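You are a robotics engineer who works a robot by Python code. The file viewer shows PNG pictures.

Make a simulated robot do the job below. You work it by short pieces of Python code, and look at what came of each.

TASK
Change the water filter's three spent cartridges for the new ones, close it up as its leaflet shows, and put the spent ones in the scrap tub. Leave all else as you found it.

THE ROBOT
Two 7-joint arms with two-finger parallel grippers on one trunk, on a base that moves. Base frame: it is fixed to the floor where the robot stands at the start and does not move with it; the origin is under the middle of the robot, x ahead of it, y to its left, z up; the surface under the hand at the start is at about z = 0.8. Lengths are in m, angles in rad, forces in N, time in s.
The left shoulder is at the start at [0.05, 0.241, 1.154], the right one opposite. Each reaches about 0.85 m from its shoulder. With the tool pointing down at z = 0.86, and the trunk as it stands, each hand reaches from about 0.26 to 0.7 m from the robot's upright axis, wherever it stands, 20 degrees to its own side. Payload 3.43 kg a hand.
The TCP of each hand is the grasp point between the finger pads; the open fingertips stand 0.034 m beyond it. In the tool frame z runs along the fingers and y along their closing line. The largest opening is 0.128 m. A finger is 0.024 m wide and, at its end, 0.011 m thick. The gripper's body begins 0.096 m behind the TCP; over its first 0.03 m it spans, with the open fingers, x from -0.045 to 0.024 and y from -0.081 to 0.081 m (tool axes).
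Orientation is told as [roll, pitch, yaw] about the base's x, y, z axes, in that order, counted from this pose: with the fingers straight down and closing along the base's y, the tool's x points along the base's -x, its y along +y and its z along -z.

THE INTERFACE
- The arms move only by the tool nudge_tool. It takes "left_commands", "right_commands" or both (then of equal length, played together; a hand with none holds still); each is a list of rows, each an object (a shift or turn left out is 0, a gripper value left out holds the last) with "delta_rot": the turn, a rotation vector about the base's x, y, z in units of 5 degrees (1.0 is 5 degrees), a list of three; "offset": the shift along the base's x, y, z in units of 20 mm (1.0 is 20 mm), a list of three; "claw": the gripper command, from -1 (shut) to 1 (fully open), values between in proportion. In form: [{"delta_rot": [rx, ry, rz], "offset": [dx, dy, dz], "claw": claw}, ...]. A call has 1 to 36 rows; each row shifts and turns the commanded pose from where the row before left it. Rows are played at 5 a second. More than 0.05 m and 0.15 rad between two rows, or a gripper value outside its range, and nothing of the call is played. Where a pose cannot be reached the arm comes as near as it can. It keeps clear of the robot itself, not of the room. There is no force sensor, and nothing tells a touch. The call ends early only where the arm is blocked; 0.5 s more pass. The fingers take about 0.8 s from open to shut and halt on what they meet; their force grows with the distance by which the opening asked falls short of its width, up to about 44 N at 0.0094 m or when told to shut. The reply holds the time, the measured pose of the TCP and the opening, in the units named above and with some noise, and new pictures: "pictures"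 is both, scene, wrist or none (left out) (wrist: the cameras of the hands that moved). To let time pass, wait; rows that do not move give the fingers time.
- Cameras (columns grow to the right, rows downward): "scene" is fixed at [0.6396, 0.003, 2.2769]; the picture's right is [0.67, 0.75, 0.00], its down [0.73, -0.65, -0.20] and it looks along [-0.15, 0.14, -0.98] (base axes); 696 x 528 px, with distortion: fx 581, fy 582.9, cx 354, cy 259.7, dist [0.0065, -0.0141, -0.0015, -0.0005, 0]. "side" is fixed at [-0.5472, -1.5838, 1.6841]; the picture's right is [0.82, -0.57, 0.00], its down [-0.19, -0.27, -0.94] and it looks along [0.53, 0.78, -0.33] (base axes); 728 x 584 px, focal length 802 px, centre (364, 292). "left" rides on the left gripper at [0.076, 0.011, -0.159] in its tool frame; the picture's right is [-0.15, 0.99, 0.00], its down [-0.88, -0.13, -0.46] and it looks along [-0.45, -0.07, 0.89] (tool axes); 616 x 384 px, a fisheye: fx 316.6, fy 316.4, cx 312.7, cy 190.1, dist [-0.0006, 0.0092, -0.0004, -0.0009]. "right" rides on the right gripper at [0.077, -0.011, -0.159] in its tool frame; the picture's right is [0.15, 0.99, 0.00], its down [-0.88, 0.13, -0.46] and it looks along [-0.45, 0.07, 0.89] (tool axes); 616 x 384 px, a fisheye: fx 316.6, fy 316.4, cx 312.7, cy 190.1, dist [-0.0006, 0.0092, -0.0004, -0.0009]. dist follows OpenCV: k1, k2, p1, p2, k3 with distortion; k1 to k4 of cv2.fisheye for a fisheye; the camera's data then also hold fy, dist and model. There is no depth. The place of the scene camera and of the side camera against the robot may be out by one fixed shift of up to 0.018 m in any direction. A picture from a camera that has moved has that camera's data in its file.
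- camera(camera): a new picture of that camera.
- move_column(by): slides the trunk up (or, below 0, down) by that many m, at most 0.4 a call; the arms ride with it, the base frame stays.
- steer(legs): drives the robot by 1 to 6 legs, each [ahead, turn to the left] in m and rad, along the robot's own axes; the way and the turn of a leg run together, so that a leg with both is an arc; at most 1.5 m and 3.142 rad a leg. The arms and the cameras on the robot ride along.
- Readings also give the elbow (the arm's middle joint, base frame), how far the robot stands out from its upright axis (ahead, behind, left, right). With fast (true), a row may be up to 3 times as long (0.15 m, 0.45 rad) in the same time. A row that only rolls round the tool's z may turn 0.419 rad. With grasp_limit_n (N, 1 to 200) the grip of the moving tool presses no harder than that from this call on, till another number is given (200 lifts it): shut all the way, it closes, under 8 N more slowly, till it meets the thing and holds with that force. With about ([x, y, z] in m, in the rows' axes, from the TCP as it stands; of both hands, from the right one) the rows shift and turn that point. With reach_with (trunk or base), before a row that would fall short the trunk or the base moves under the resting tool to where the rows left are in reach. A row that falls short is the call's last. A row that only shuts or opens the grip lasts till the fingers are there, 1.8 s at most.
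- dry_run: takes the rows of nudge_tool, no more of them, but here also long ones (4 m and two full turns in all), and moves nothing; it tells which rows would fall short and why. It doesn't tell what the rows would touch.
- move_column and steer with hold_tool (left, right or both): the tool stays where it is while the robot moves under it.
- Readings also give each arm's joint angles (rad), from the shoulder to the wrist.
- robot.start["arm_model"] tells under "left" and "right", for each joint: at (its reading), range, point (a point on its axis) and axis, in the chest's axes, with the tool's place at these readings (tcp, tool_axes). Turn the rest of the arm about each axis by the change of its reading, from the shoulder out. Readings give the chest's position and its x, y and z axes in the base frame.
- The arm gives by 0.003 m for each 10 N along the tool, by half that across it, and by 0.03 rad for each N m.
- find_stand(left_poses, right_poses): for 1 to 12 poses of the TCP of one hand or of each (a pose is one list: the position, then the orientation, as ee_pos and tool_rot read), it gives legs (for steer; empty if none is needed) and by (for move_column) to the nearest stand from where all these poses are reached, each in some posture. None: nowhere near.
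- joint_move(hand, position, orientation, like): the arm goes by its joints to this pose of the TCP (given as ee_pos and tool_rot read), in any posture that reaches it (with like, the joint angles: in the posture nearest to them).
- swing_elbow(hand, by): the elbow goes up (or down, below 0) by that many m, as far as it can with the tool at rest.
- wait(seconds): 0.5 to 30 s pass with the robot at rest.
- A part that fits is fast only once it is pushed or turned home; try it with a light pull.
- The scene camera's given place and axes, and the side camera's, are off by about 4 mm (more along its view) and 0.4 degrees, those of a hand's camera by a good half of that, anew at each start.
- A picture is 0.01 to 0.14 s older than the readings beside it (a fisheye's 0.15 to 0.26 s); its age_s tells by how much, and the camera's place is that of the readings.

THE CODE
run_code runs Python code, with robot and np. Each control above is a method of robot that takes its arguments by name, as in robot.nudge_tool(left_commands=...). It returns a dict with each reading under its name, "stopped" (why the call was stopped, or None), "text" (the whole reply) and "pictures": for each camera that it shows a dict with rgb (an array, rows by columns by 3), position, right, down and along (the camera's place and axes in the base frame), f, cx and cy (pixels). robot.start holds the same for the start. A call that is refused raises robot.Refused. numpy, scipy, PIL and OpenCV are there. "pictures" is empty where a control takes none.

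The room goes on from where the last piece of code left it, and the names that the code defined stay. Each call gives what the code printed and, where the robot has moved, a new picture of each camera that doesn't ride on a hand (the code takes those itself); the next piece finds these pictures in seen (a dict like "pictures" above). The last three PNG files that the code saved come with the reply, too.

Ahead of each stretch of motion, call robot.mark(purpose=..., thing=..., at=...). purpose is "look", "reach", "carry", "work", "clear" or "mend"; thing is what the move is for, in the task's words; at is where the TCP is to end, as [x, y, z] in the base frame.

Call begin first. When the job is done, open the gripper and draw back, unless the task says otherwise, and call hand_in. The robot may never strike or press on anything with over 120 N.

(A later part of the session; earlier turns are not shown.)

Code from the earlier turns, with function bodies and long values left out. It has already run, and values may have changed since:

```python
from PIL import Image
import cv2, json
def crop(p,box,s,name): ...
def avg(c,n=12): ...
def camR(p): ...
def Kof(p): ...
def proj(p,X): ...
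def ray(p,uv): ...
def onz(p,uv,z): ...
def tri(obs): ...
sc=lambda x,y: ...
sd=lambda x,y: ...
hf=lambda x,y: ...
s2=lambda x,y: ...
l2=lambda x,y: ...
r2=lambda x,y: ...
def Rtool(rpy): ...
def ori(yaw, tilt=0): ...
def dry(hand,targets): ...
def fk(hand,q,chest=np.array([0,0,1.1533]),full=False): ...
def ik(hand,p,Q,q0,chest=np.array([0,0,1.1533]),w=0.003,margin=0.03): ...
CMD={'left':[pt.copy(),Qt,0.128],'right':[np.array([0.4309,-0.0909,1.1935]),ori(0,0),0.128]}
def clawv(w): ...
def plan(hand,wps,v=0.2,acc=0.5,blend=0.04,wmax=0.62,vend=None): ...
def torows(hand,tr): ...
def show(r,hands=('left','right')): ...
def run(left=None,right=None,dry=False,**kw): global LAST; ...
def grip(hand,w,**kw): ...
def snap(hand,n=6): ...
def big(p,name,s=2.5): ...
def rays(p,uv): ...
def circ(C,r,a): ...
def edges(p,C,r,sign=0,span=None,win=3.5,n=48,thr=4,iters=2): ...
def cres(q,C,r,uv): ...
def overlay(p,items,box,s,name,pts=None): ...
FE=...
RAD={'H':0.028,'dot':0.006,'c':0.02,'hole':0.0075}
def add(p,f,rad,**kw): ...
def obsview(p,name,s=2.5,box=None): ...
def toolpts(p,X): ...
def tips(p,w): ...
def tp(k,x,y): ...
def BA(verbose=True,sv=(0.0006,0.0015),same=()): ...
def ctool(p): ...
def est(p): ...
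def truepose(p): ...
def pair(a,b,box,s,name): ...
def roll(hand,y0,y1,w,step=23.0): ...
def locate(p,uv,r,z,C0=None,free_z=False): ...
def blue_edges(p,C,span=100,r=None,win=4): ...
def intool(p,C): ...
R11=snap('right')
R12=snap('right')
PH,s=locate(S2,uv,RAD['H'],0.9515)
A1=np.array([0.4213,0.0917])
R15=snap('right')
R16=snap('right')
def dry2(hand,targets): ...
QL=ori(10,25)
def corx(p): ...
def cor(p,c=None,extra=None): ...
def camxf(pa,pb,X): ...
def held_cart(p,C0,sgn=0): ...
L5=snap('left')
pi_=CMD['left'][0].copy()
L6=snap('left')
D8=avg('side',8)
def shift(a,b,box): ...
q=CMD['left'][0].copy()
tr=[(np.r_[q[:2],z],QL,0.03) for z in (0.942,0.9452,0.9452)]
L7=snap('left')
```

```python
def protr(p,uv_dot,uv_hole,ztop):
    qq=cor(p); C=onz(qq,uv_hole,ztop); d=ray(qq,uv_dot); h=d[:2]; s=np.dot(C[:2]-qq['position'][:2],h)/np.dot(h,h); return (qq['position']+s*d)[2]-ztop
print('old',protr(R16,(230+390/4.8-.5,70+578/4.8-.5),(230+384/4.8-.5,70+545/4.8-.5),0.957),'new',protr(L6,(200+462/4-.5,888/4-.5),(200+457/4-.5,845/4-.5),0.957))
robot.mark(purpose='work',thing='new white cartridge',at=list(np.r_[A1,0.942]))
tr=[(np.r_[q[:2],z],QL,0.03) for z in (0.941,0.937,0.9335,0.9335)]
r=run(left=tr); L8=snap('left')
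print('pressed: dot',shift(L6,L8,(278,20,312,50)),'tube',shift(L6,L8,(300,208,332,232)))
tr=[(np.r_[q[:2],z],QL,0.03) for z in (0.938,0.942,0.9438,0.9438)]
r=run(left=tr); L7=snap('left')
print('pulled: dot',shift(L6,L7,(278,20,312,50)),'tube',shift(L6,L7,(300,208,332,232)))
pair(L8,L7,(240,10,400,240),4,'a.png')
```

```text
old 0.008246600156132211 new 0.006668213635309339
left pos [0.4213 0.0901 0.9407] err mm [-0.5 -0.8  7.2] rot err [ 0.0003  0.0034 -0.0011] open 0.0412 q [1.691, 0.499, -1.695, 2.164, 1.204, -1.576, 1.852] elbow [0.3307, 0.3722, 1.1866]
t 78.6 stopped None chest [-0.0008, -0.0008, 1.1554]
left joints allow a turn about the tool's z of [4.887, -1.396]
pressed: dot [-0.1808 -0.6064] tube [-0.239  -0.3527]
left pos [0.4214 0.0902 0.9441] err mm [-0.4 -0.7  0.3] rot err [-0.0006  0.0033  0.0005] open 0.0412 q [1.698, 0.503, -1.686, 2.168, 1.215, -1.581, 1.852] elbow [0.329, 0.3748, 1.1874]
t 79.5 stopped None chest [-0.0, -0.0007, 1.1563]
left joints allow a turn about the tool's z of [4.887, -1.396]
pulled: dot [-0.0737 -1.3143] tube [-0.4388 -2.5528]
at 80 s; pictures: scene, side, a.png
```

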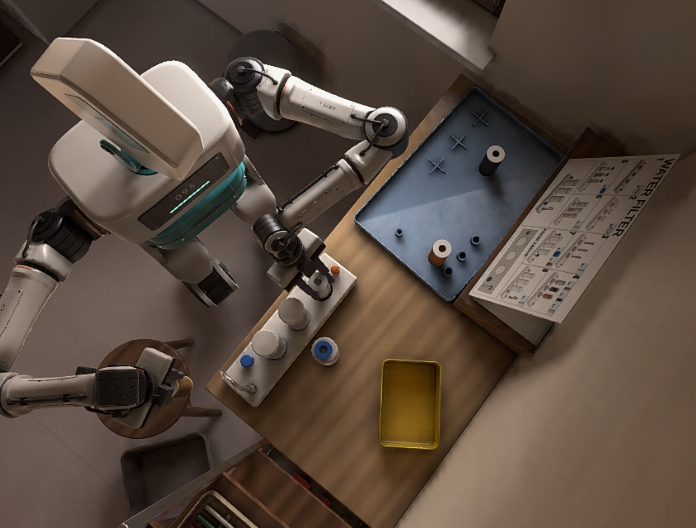

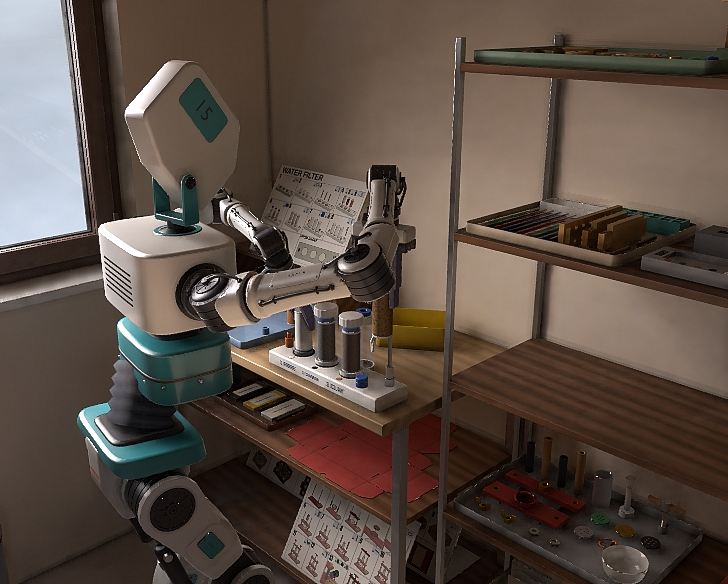

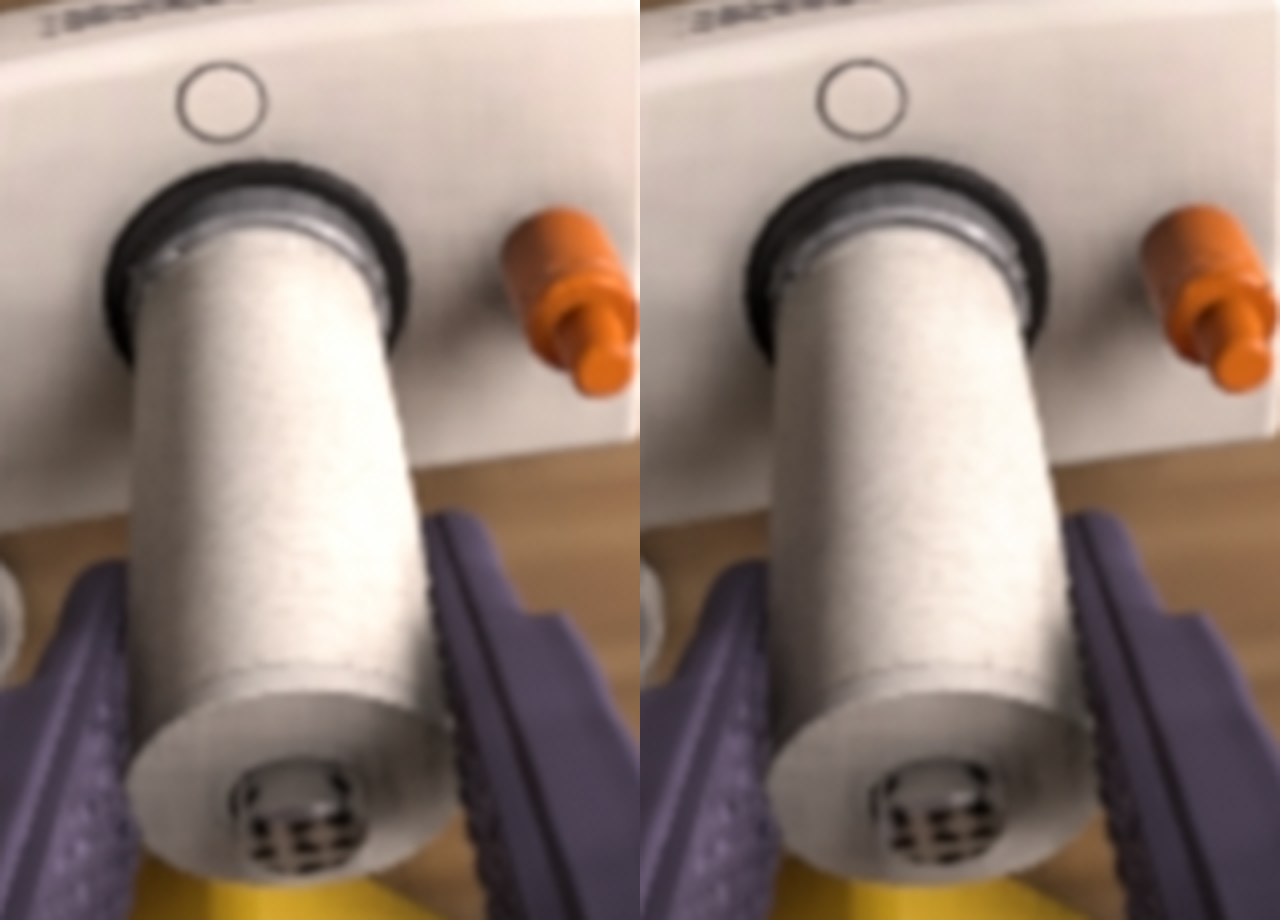

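```python
robot.mark(purpose='clear',thing='new white cartridge',at=list(np.r_[A1,0.98]))
pz=np.r_[q[:2],0.941]
run(left=[(pz,QL,0.03),(pz,QL,0.062),(pz,QL,0.062)])
S3=avg('scene',6); S3['hand']='scene'
RAD['K']=0.0198
uv=blue_edges(S3,np.r_[PH[:2],0.96],span=120,win=3); KP,s=locate(S3,uv,RAD['K'],0.960); print(KP,s)
QV=ori(10,0)
robot.mark(purpose='reach',thing='blue cap 1',at=list(np.r_[KP[:2],0.987]))
tr=plan('left',[(pz+[-0.015,-0.003,0.07],ori(10,20)),(np.r_[0.47,0.07,1.06],ori(10,8)),(np.r_[KP[:2],1.045],QV,0.06),(np.r_[KP[:2],1.005],QV,0.06)],v=0.18,blend=[0.03,0.03,0.025],vend=(0.05,0.006))
run(left=tr+[tr[-1]])
L9=snap('left'); uv=blue_edges(L9,KP); C,s=locate(L9,uv,RAD['K'],0.960); print(C,s,ctool(L9)[0],intool(L9,C)); print(locate(L9,uv,RAD['K'],0.960,free_z=True))
overlay(L9,[(C,RAD['K']),(np.r_[PH[:2],0.951],RAD['H'])],(130,0,490,260),4,'a.png',uv)
```

```text
left pos [0.4214 0.0924 0.9417] err mm [-0.4  1.5  0.7] rot err [-0.0006  0.0033  0.0005] open 0.0623 q [1.717, 0.503, -1.707, 2.173, 1.222, -1.564, 1.859] elbow [0.3304, 0.3758, 1.1872]
t 80.6 stopped None chest [0.0006, -0.0008, 1.1531]
left joints allow a turn about the tool's z of [4.887, -1.396]
[ 0.5476 -0.0023  0.96  ] 0.1468894652501036
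left pos [ 0.5466 -0.0019  1.0046] err mm [-1.   0.4 -0.4] rot err [-0.001  -0.0002 -0.0025] open 0.0602 q [1.721, 0.023, -1.525, 0.965, 1.665, -1.696, 1.122] elbow [0.3582, 0.2277, 1.2026]
t 83.3 stopped None chest [-0.0013, -0.0001, 1.155]
left joints allow a turn about the tool's z of [4.014, -1.92]
[ 0.5449 -0.0011  0.96  ] 0.2900307541662538 [ 0.5449 -0.0015  1.0053] [0.0001 0.0004 0.0453]
(array([ 0.5453, -0.0011,  0.9592]), np.float64(0.2773997398707283))
at 83 s; pictures: scene, side, a.png
```

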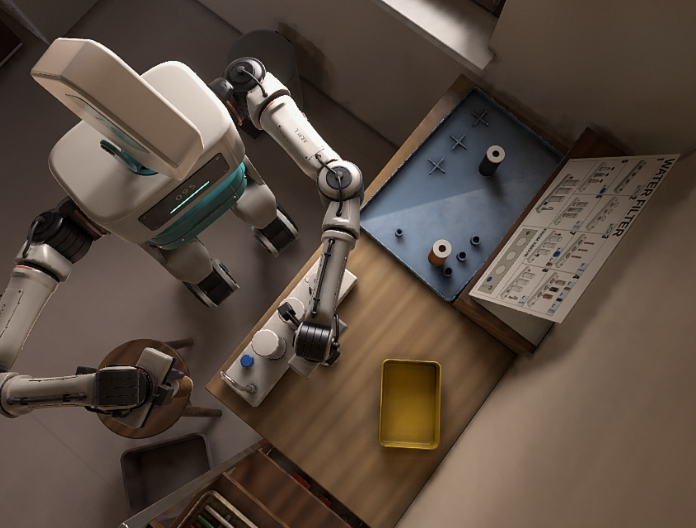

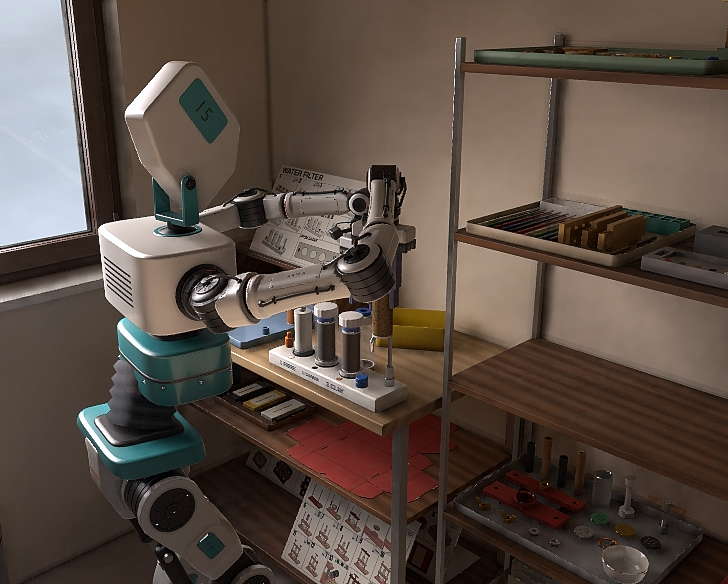

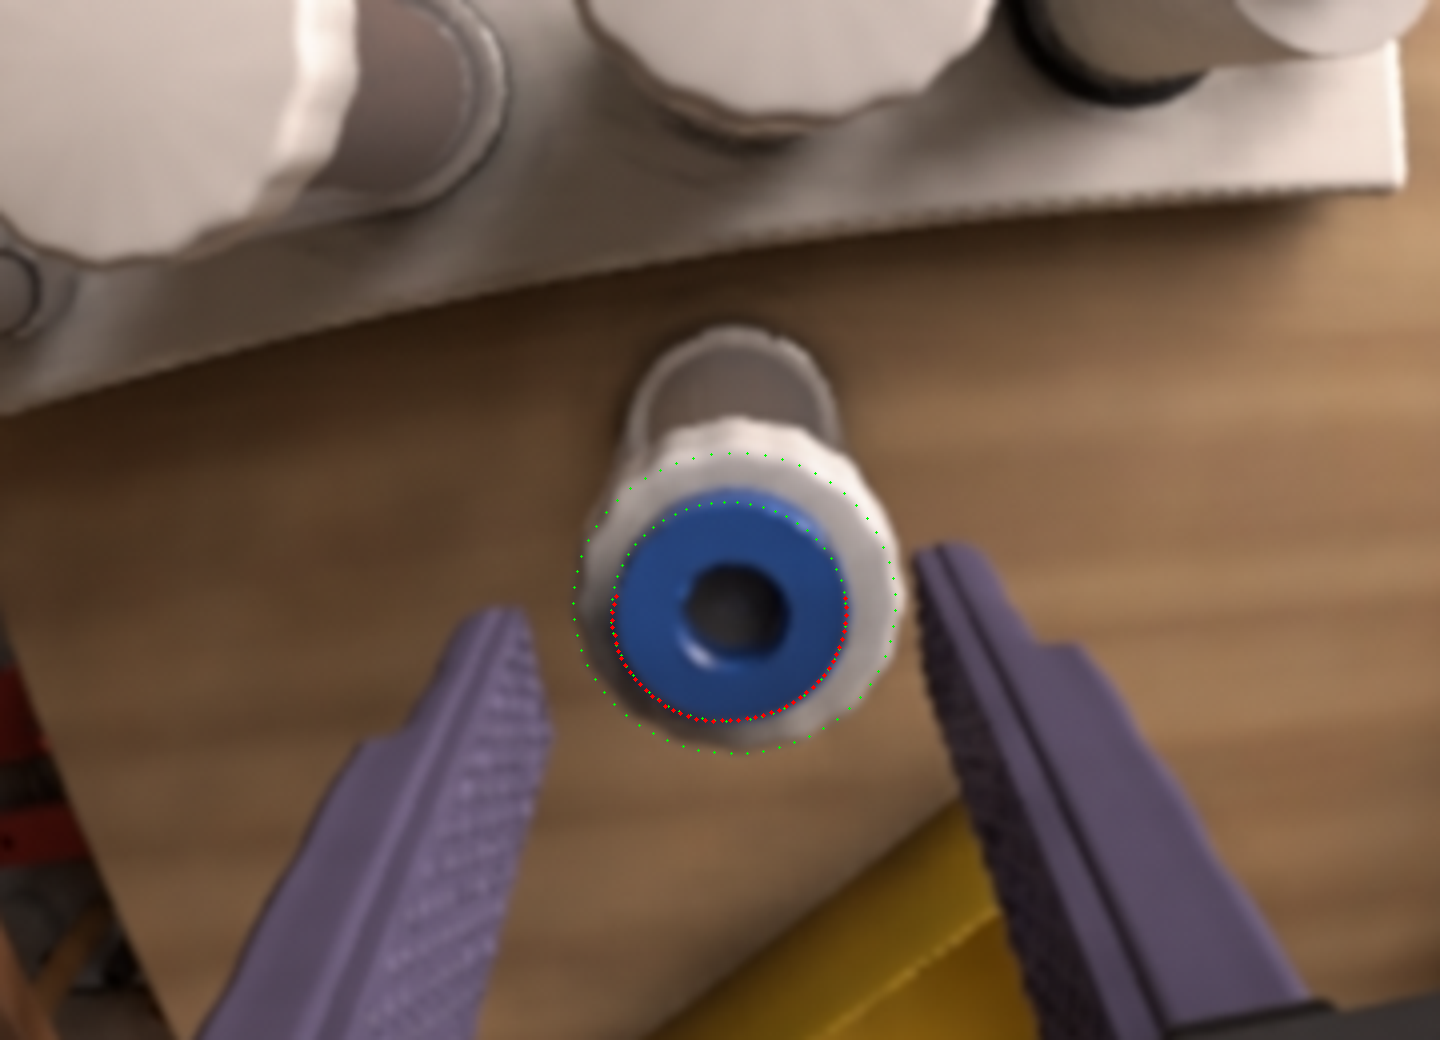

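```python
pk=CMD['left'][0].copy(); pk[2]=0.9875; pk[1]+=0.0003
tr=plan('left',[(pk,QV,0.054)],v=0.05); run(left=tr)
r=grip('left',0.025); L10=snap('left'); zk=r['left_ee_pos'][2]
A1=FE['O1'][:2].copy()
robot.mark(purpose='carry',thing='blue cap 1',at=list(np.r_[A1,0.993]))
tr=plan('left',[(pk+[0,0,0.045],),(np.r_[0.49,0.07,1.045],),(np.r_[A1,1.04],),(np.r_[A1,1.012],)],v=0.16,blend=[0.025,0.03,0.018],vend=(0.04,0.005))
run(left=tr+[tr[-1]])
L11=snap('left'); crop(L11,(220,40,400,220),5.5,'a.png')
```

```text
left pos [ 0.5471 -0.0014  0.9878] err mm [-0.5  0.6  0.3] rot err [-0.001  -0.0002 -0.0005] open 0.0544 q [1.689, 0.031, -1.534, 0.983, 1.646, -1.67, 1.129] elbow [0.3559, 0.2307, 1.1941]
t 84.4 stopped None chest [-0.0013, -0.0001, 1.155]
left joints allow a turn about the tool's z of [4.014, -1.92]
left pos [ 0.5471 -0.0014  0.9877] err mm [-0.5  0.6  0.2] rot err [-0.001  -0.0002 -0.0005] open 0.0373 q [1.689, 0.031, -1.534, 0.983, 1.646, -1.67, 1.129] elbow [0.3559, 0.2307, 1.1941]
t 85.1 stopped None chest [-0.0013, -0.0001, 1.155]
left joints allow a turn about the tool's z of [4.014, -1.92]
left pos [0.421  0.0904 1.0124] err mm [-1.4 -0.6  0.4] rot err [-0.001  -0.0002 -0.0005] open 0.0373 q [1.744, 0.503, -1.477, 1.798, 1.758, -1.709, 1.487] elbow [0.328, 0.3729, 1.2023]
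t 87.5 stopped None chest [0.0002, -0.0008, 1.1533]
left joints allow a turn about the tool's z of [4.363, -1.571]
at 88 s; pictures: scene, side, a.png
```

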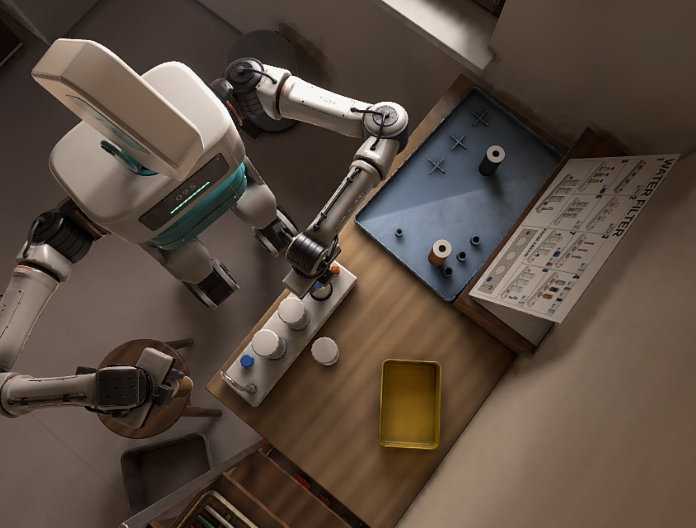

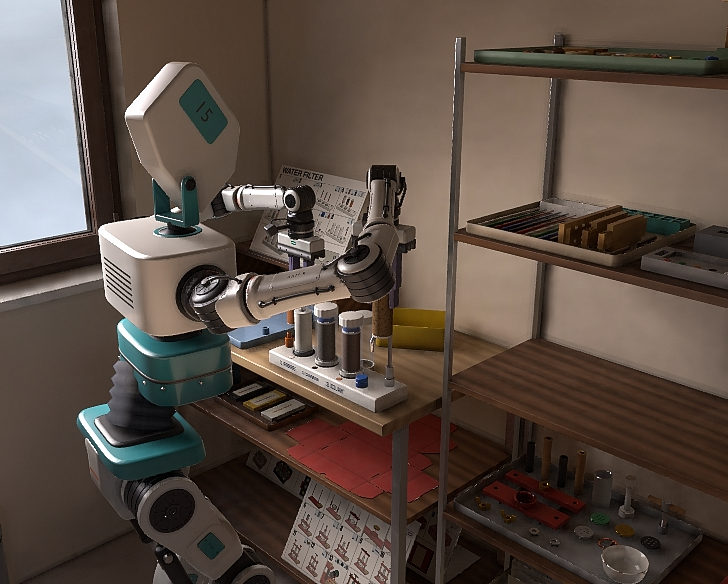

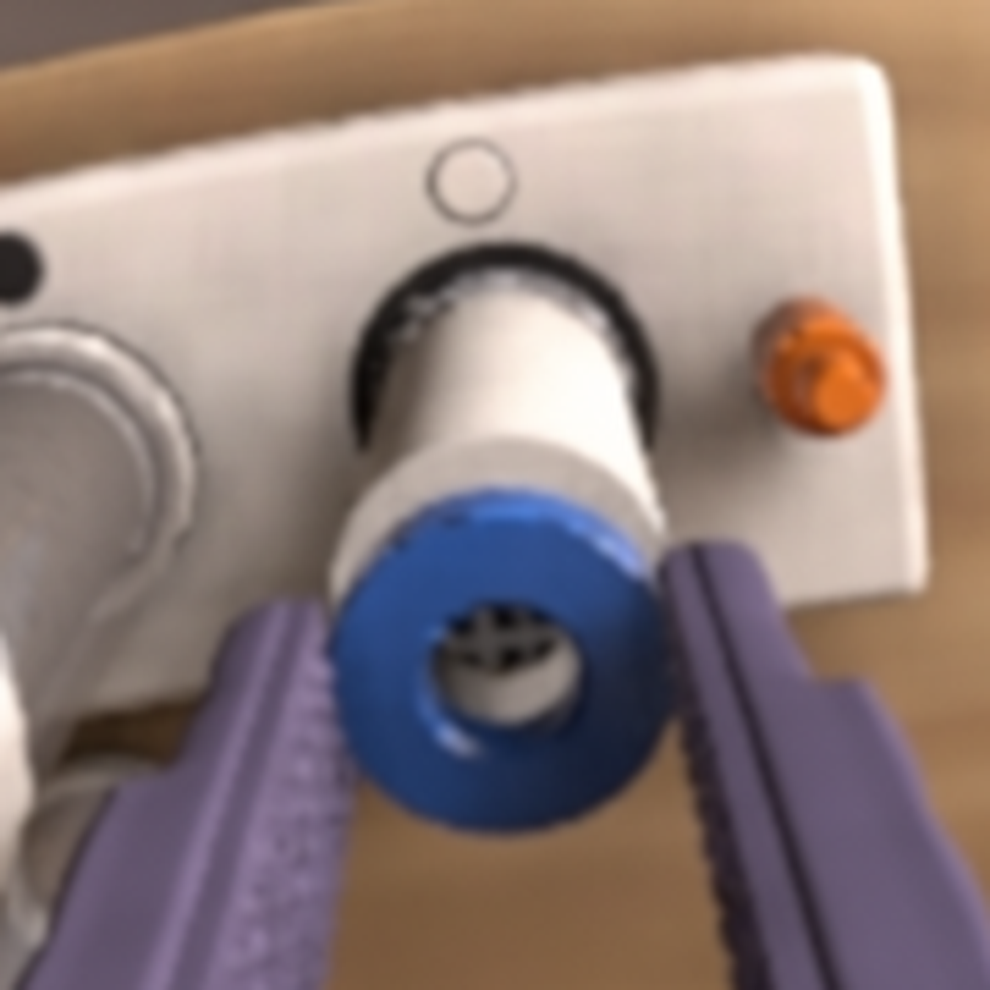

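```python
def meanz(p): return 0.5*(ctool(p)[0][2]+p['tcp'][2])
def zfix(p):
    """shift the view so that it sits at the mean of reading and camera data"""
    d=0.5*(p['tcp']-ctool(p)[0]); p['ex']=np.r_[camR(p)@d,0,0,0]; return p
zfix(L11); zfix(L10)
zr=meanz(L11)-(meanz(L10)-0.9597); 
uv=blue_edges(L11,np.r_[A1,zr]); C,s=locate(L11,uv,RAD['K'],zr); print('ring',C,s,locate(L11,uv,RAD['K'],zr,free_z=True))
uo=edges(L11,FE['O1'],RAD['O'],sign=-1,span=-90); O,s=locate(L11,uo,RAD['O'],FE['O1'][2],FE['O1']); print('seat',O,s)
print('tube dot',onz(cor(L11),(220+497/5.5-.5,40+617/5.5-.5),0.9637))
overlay(L11,[(C,RAD['K']),(np.r_[O[:2],0.9637],0.008),(np.r_[O[:2],0.957],RAD['c']),(C,0.0095)],(260,70,365,200),8,'a.png',np.vstack([uv,uo]))
```

```text
ring [0.4202 0.0903 0.9835] 0.6285563244689749 (array([0.4238, 0.0904, 0.9769]), np.float64(0.37802783533824436))
seat [0.4216 0.0906 0.8407] 0.18544454847989436
tube dot [0.4207 0.0898 0.9637]
at 88 s; pictures: a.png
```

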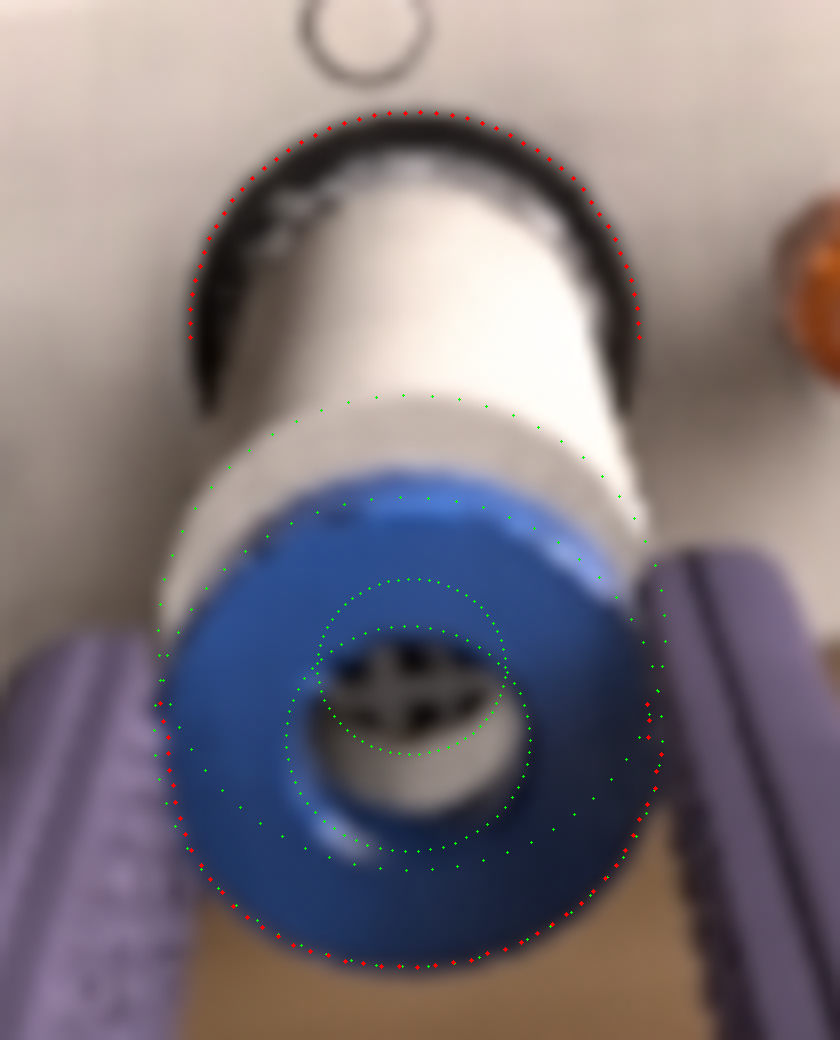

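```python
q=CMD['left'][0]+[0.0002,0,0]
robot.mark(purpose='work',thing='blue cap 1',at=list(np.r_[A1,0.9935]))
tr=plan('left',[(np.r_[q[:2],0.9895],)],v=0.025)
r=run(left=tr+[tr[-1]])
L12=snap('left'); crop(L12,(240,60,380,210),6,'a.png'); D8=avg('side',8); crop(D8,(285,295,325,335),22,'b.png')
```

```text
left pos [0.4216 0.0916 0.994 ] err mm [-1.   0.6  4.5] rot err [-0.0006 -0.0021 -0.0025] open 0.0369 q [1.73, 0.51, -1.513, 1.812, 1.737, -1.667, 1.484] elbow [0.3287, 0.3749, 1.1971]
t 88.9 stopped None chest [-0.0007, 0.0009, 1.1521]
left joints allow a turn about the tool's z of [4.363, -1.571]
at 89 s; pictures: scene, side, a.png, b.png
```

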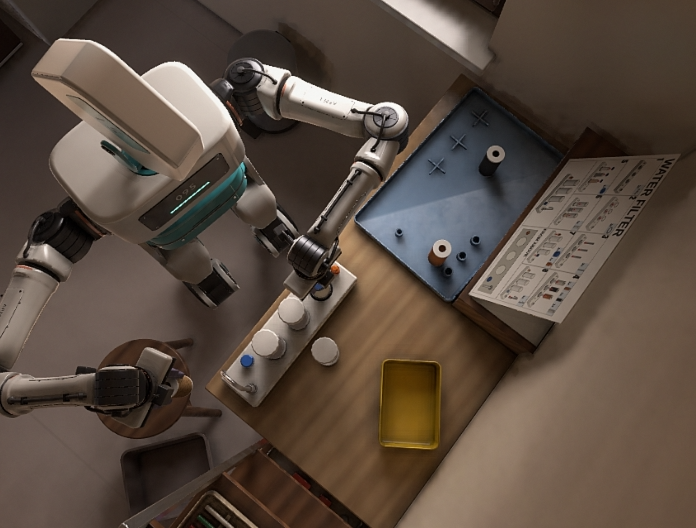

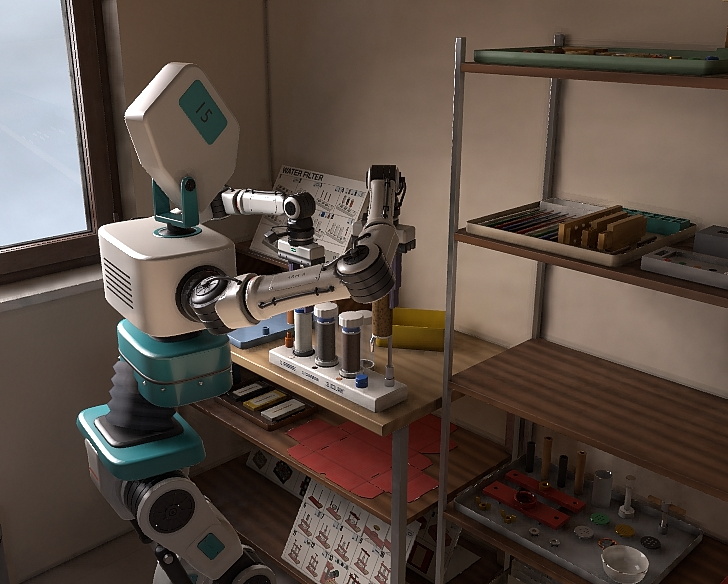

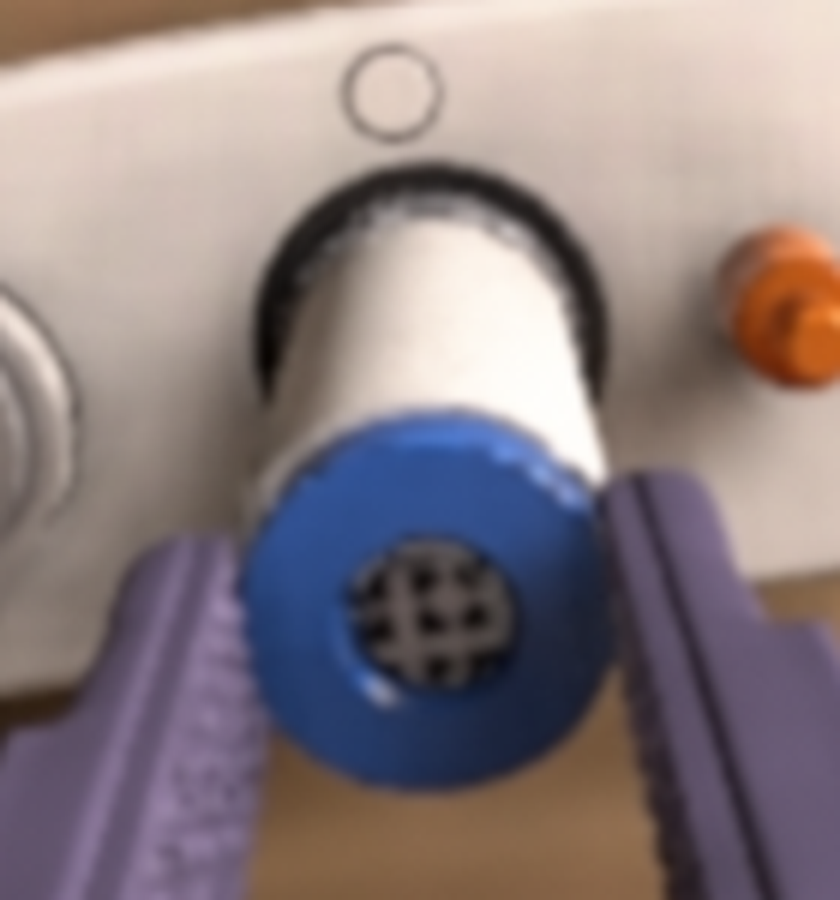

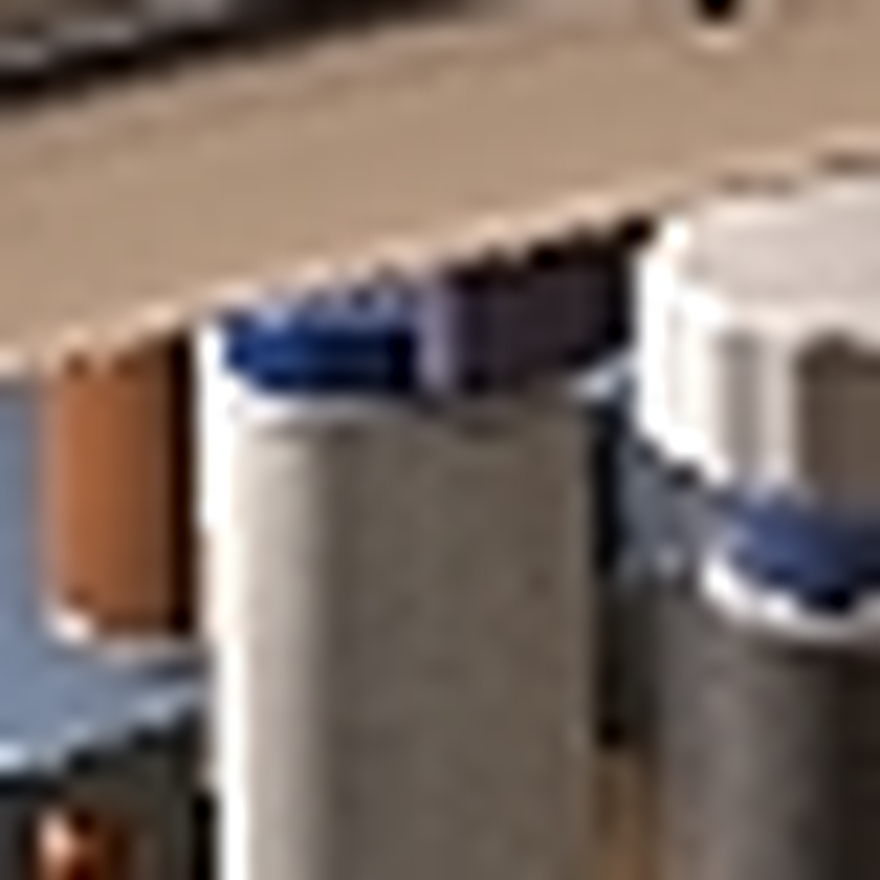

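```python
tr=[(np.r_[q[:2],z],QV,0.025) for z in (0.993,0.9954,0.9954)]
r=run(left=tr); L13=snap('left')
print('dot',shift(L12,L13,(290,62,320,86)),'inlet',shift(L12,L13,(355,92,390,130)),'tube',shift(L12,L13,(303,153,323,170)))
pair(L12,L13,(260,100,365,205),7,'a.png')
```

```text
left pos [0.421  0.0917 0.9957] err mm [-1.6  0.7  0.3] rot err [-0.0006 -0.0021 -0.0025] open 0.0369 q [1.731, 0.51, -1.511, 1.813, 1.738, -1.67, 1.489] elbow [0.3249, 0.3754, 1.1975]
t 89.6 stopped None chest [0.0007, -0.0001, 1.152]
left joints allow a turn about the tool's z of [4.363, -1.571]
dot [-0.0101  0.0364] inlet [-0.2777  0.0358] tube [ 0.0254 -0.135 ]
at 90 s; pictures: scene, side, a.png
```

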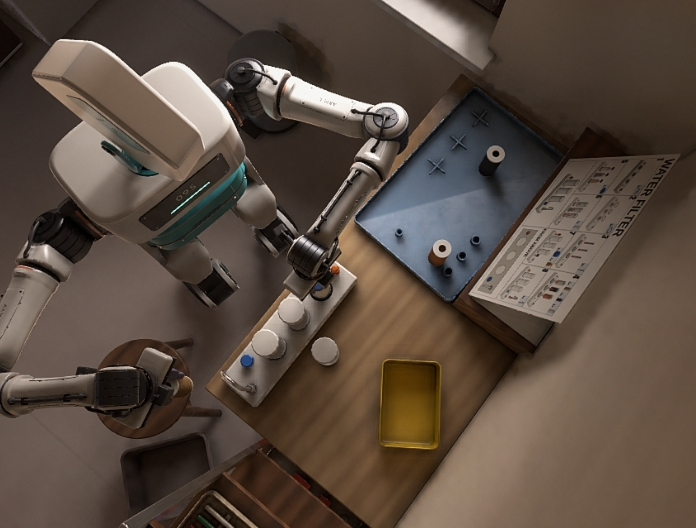

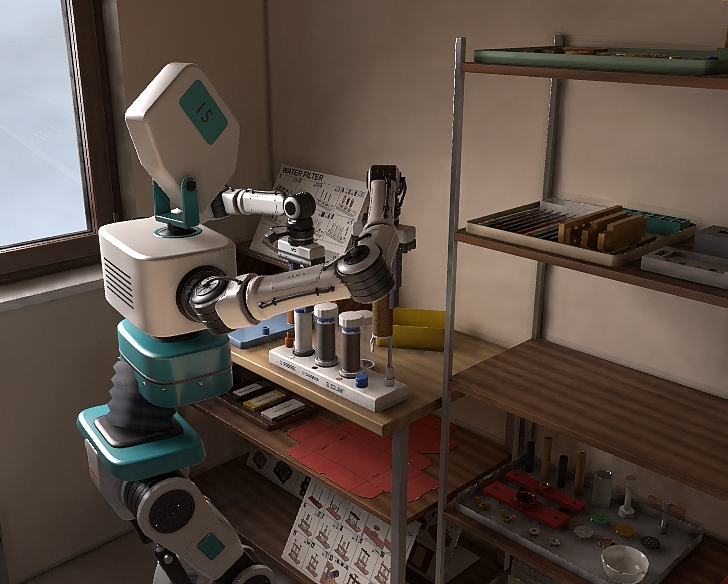

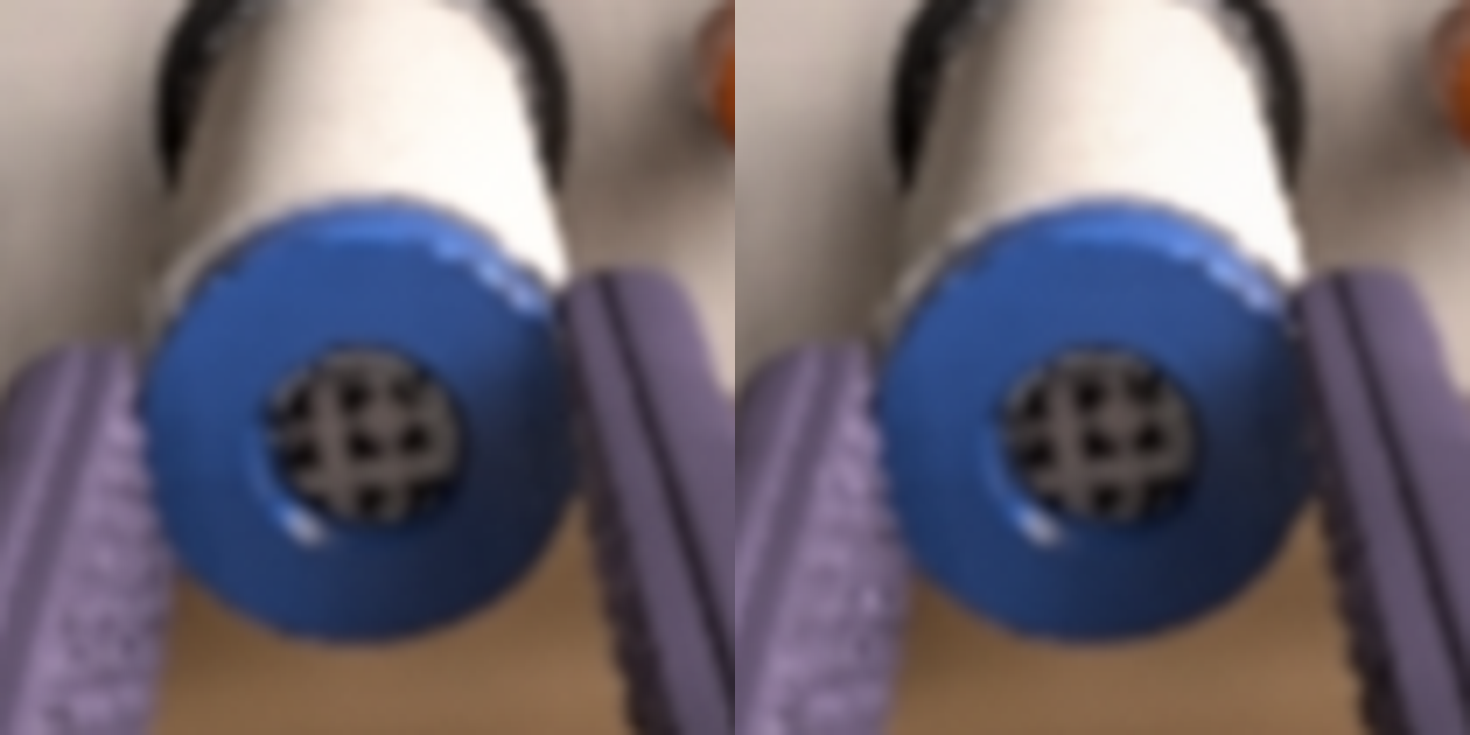

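```python
tr=[(np.r_[q[:2],z],QV,0.025) for z in (0.9964,0.9964)]
r=run(left=tr); L13=snap('left')
print('dot',shift(L12,L13,(290,62,320,86)),'inlet',shift(L12,L13,(355,92,390,130)),'tube',shift(L12,L13,(303,153,323,170)))
```

```text
left pos [0.4217 0.0917 0.9961] err mm [-0.9  0.7 -0.3] rot err [-0.001  -0.0002 -0.0005] open 0.0369 q [1.735, 0.51, -1.508, 1.81, 1.744, -1.674, 1.487] elbow [0.326, 0.3736, 1.2008]
t 90.1 stopped None chest [0.0005, -0.0001, 1.1521]
left joints allow a turn about the tool's z of [4.363, -1.571]
dot [ 0.0108 -0.111 ] inlet [-0.5013 -0.1493] tube [ 0.0695 -0.9704]
at 90 s; pictures: scene, side
```

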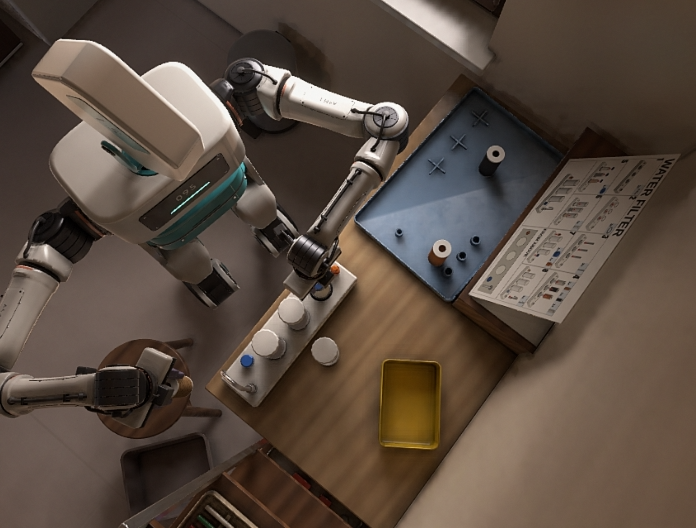

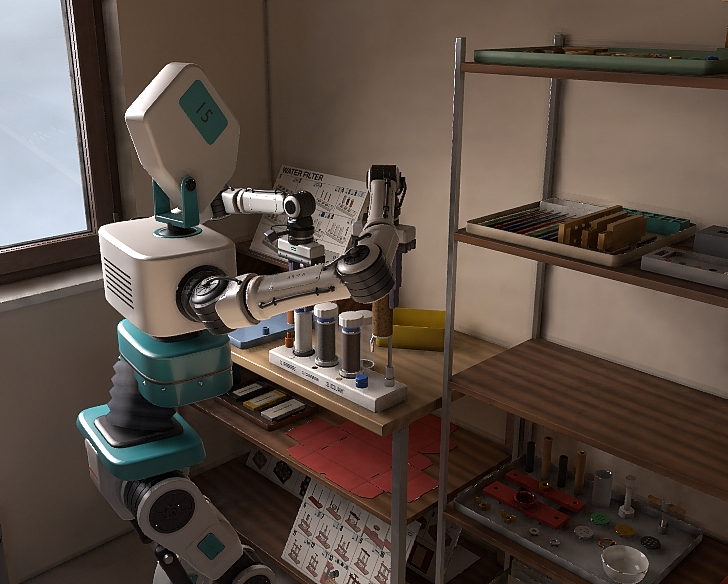

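```python
def tile(ps,box,s):
    return np.hstack([np.array(Image.fromarray(p['rgb']).crop(box).resize((int((box[2]-box[0])*s),int((box[3]-box[1])*s)),Image.BICUBIC)) for p in ps])
Image.fromarray(np.vstack([tile([R11,R12],(272,125,350,195),9),tile([R15,R16],(272,145,350,222),9)])).save('a.png')
print('ring: tube',shift(R11,R12,(301,150,321,168)),'ring far edge',shift(R11,R12,(288,176,332,196)),'base dot',shift(R11,R12,(262,78,292,104)))
print('cart: tube',shift(R15,R16,(301,180,321,199)),'cart far edge',shift(R15,R16,(280,203,325,222)),'cart body',shift(R15,R16,(292,112,330,140)),'base dot',shift(R15,R16,(326,76,356,104)))
```

```text
Traceback (most recent call last):
  File "code54", line 5, in <module>
    print('ring: tube',shift(R11,R12,(301,150,321,168)),'ring far edge',shift(R11,R12,(288,176,332,196)),'base dot',shift(R11,R12,(262,78,292,104)))
                       ~~~~~^^^^^^^^^^^^^^^^^^^^^^^^^^^
  File "code46", line 4, in shift
    W=np.eye(2,3,dtype=np.float32); cv2.findTransformECC(A,B,W,cv2.MOTION_TRANSLATION,(3,100,1e-6),None,3); return W[:,2]
                                    ~~~~~~~~~~~~~~~~~~~~^^^^^^^^^^^^^^^^^^^^^^^^^^^^^^^^^^^^^^^^^^^^^^^^^^
cv2.error: OpenCV(4.12.0) /io/opencv/modules/video/src/ecc.cpp:574: error: (-7:Iterations do not converge) NaN encountered. in function 'findTransformECC'
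at 90 s; pictures: a.png
```

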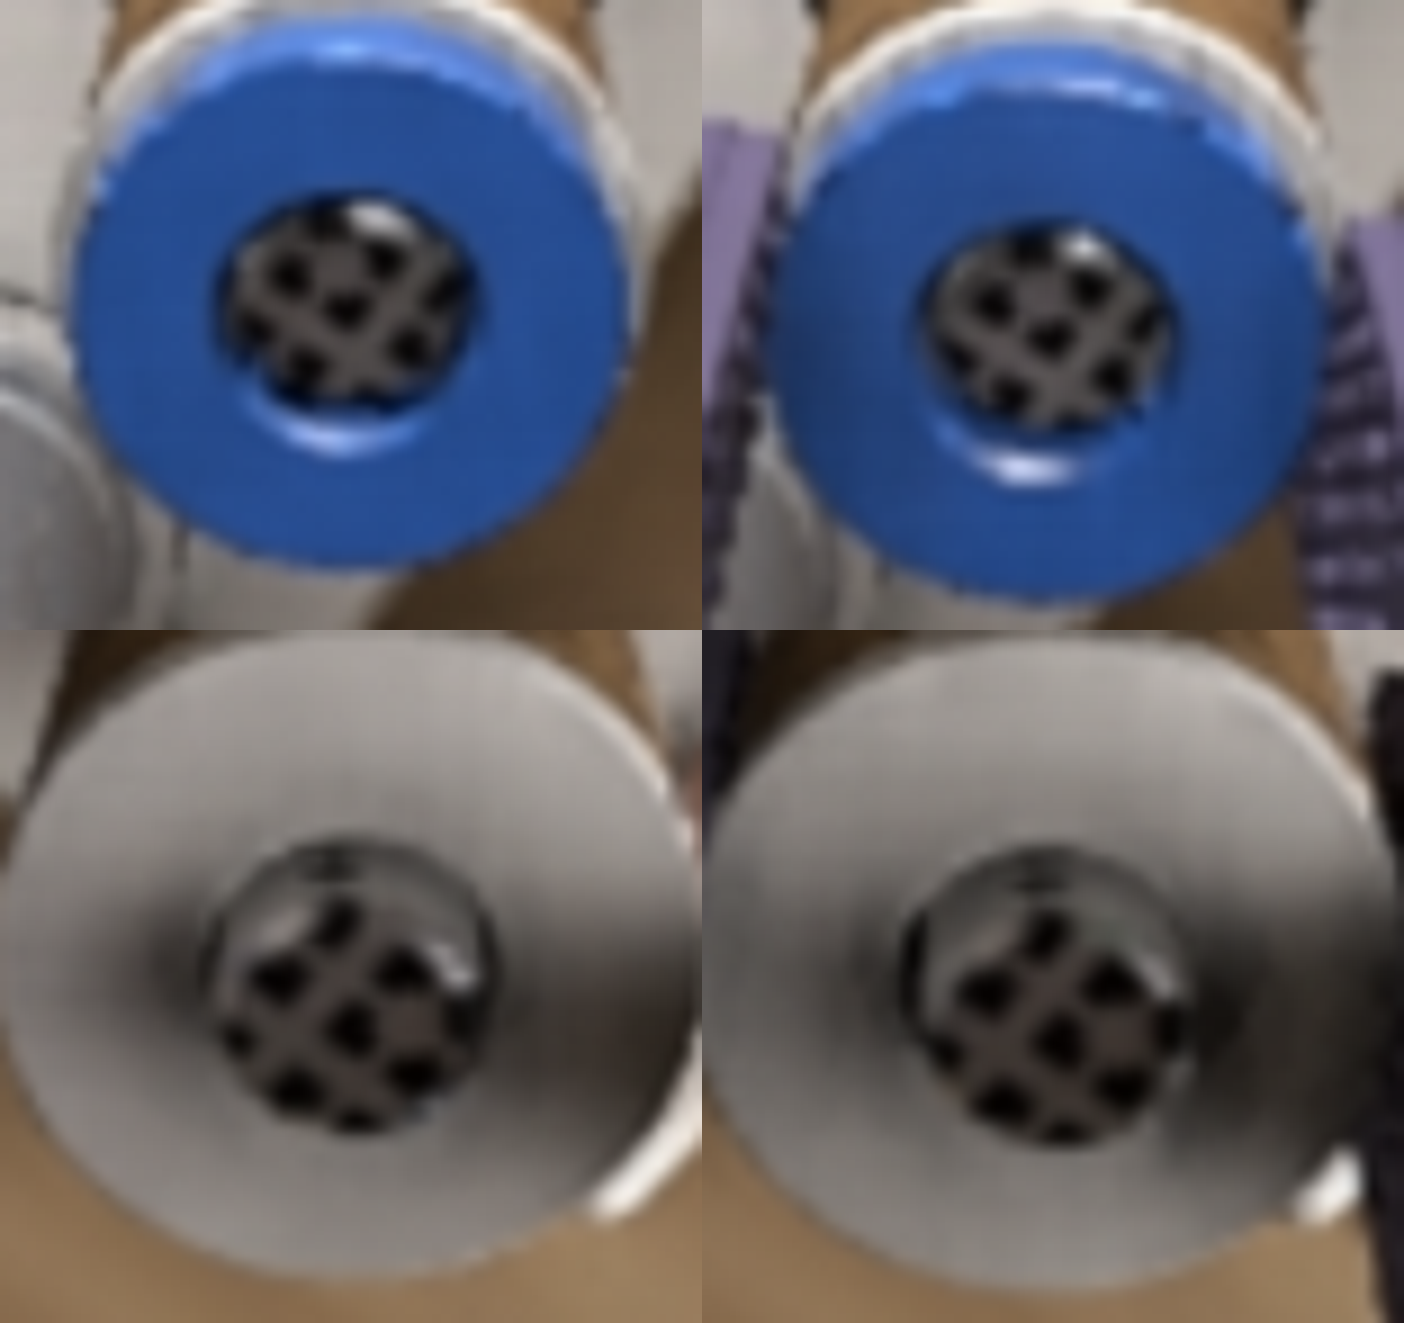

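```python
robot.mark(purpose='work',thing='blue cap 1',at=list(np.r_[A1,0.994]))
tr=[(np.r_[q[:2],z],QV,0.025) for z in (0.993,0.990,0.9935)]
run(left=tr)
robot.mark(purpose='clear',thing='blue cap 1',at=list(np.r_[A1,1.04]))
pz=CMD['left'][0].copy(); run(left=[(pz+[0,0,0.001],QV,0.05),(pz+[0,0,0.001],QV,0.062),(pz+[0,0,0.001],QV,0.062)])
S3=avg('scene',6); S3['hand']='scene'
uv=edges(S3,np.r_[PH[:2],0.9505],RAD['H'],sign=1,span=110,win=3); PH,s=locate(S3,uv,RAD['H'],0.9505); print(PH,s)
QH=ori(75,0)
robot.mark(purpose='reach',thing='housing 1',at=list(np.r_[PH[:2],0.947]))
tr=plan('left',[(pz+[0,0,0.05],ori(18,0)),(np.r_[0.50,0.06,1.055],ori(50,0),0.076),(np.r_[PH[:2],1.03],QH),(np.r_[PH[:2],0.947],QH)],v=0.17,wmax=0.7,blend=[0.025,0.03,0.025],vend=(0.05,0.008))
run(left=tr+[tr[-1]])
L14=zfix(snap('left')); uv=edges(L14,PH,RAD['H'],sign=1,span=80,win=5); C,s=locate(L14,uv,RAD['H'],0.9505); print(C,s,truepose(L14)[0],(C-truepose(L14)[0])@truepose(L14)[1]); print(locate(L14,uv,RAD['H'],0.9505,free_z=True))
overlay(L14,[(C,RAD['H']),(np.r_[C[:2],0.801],0.0295)],(160,20,460,260),4,'a.png',uv)
```

```text
left pos [0.4221 0.0911 0.9947] err mm [-0.5  0.1  1.2] rot err [-0.001  -0.0002 -0.0005] open 0.0369 q [1.73, 0.51, -1.51, 1.812, 1.737, -1.67, 1.487] elbow [0.3276, 0.3742, 1.1942]
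t 91.0 stopped None chest [0.0006, -0.0001, 1.1521]
left joints allow a turn about the tool's z of [4.363, -1.571]
left pos [0.4214 0.0923 0.9953] err mm [-1.2  1.3  0.8] rot err [-0.001  -0.0002 -0.0005] open 0.0623 q [1.731, 0.51, -1.51, 1.812, 1.738, -1.67, 1.487] elbow [0.3278, 0.3736, 1.2]
t 91.8 stopped None chest [0.0005, -0.0001, 1.1521]
left joints allow a turn about the tool's z of [4.363, -1.571]
[ 0.5474 -0.0002  0.9505] 0.205509750645167
left pos [ 0.5464 -0.0006  0.9475] err mm [-1.  -0.4  0.5] rot err [-0.0002  0.0032  0.    ] open 0.0764 q [1.665, 0.044, -1.642, 1.007, 1.689, -1.564, 2.271] elbow [0.357, 0.2334, 1.1812]
t 95.0 stopped None chest [0.0001, 0.001, 1.1553]
left joints allow a turn about the tool's z of [5.236, -0.698]
[0.5466 0.0007 0.9505] 0.5652935614971808 [ 0.5464 -0.0003  0.9469] [-0.001  -0.     -0.0036]
(array([0.5476, 0.0029, 0.9473]), np.float64(0.4556093809521992))
at 95 s; pictures: scene, side, a.png
```

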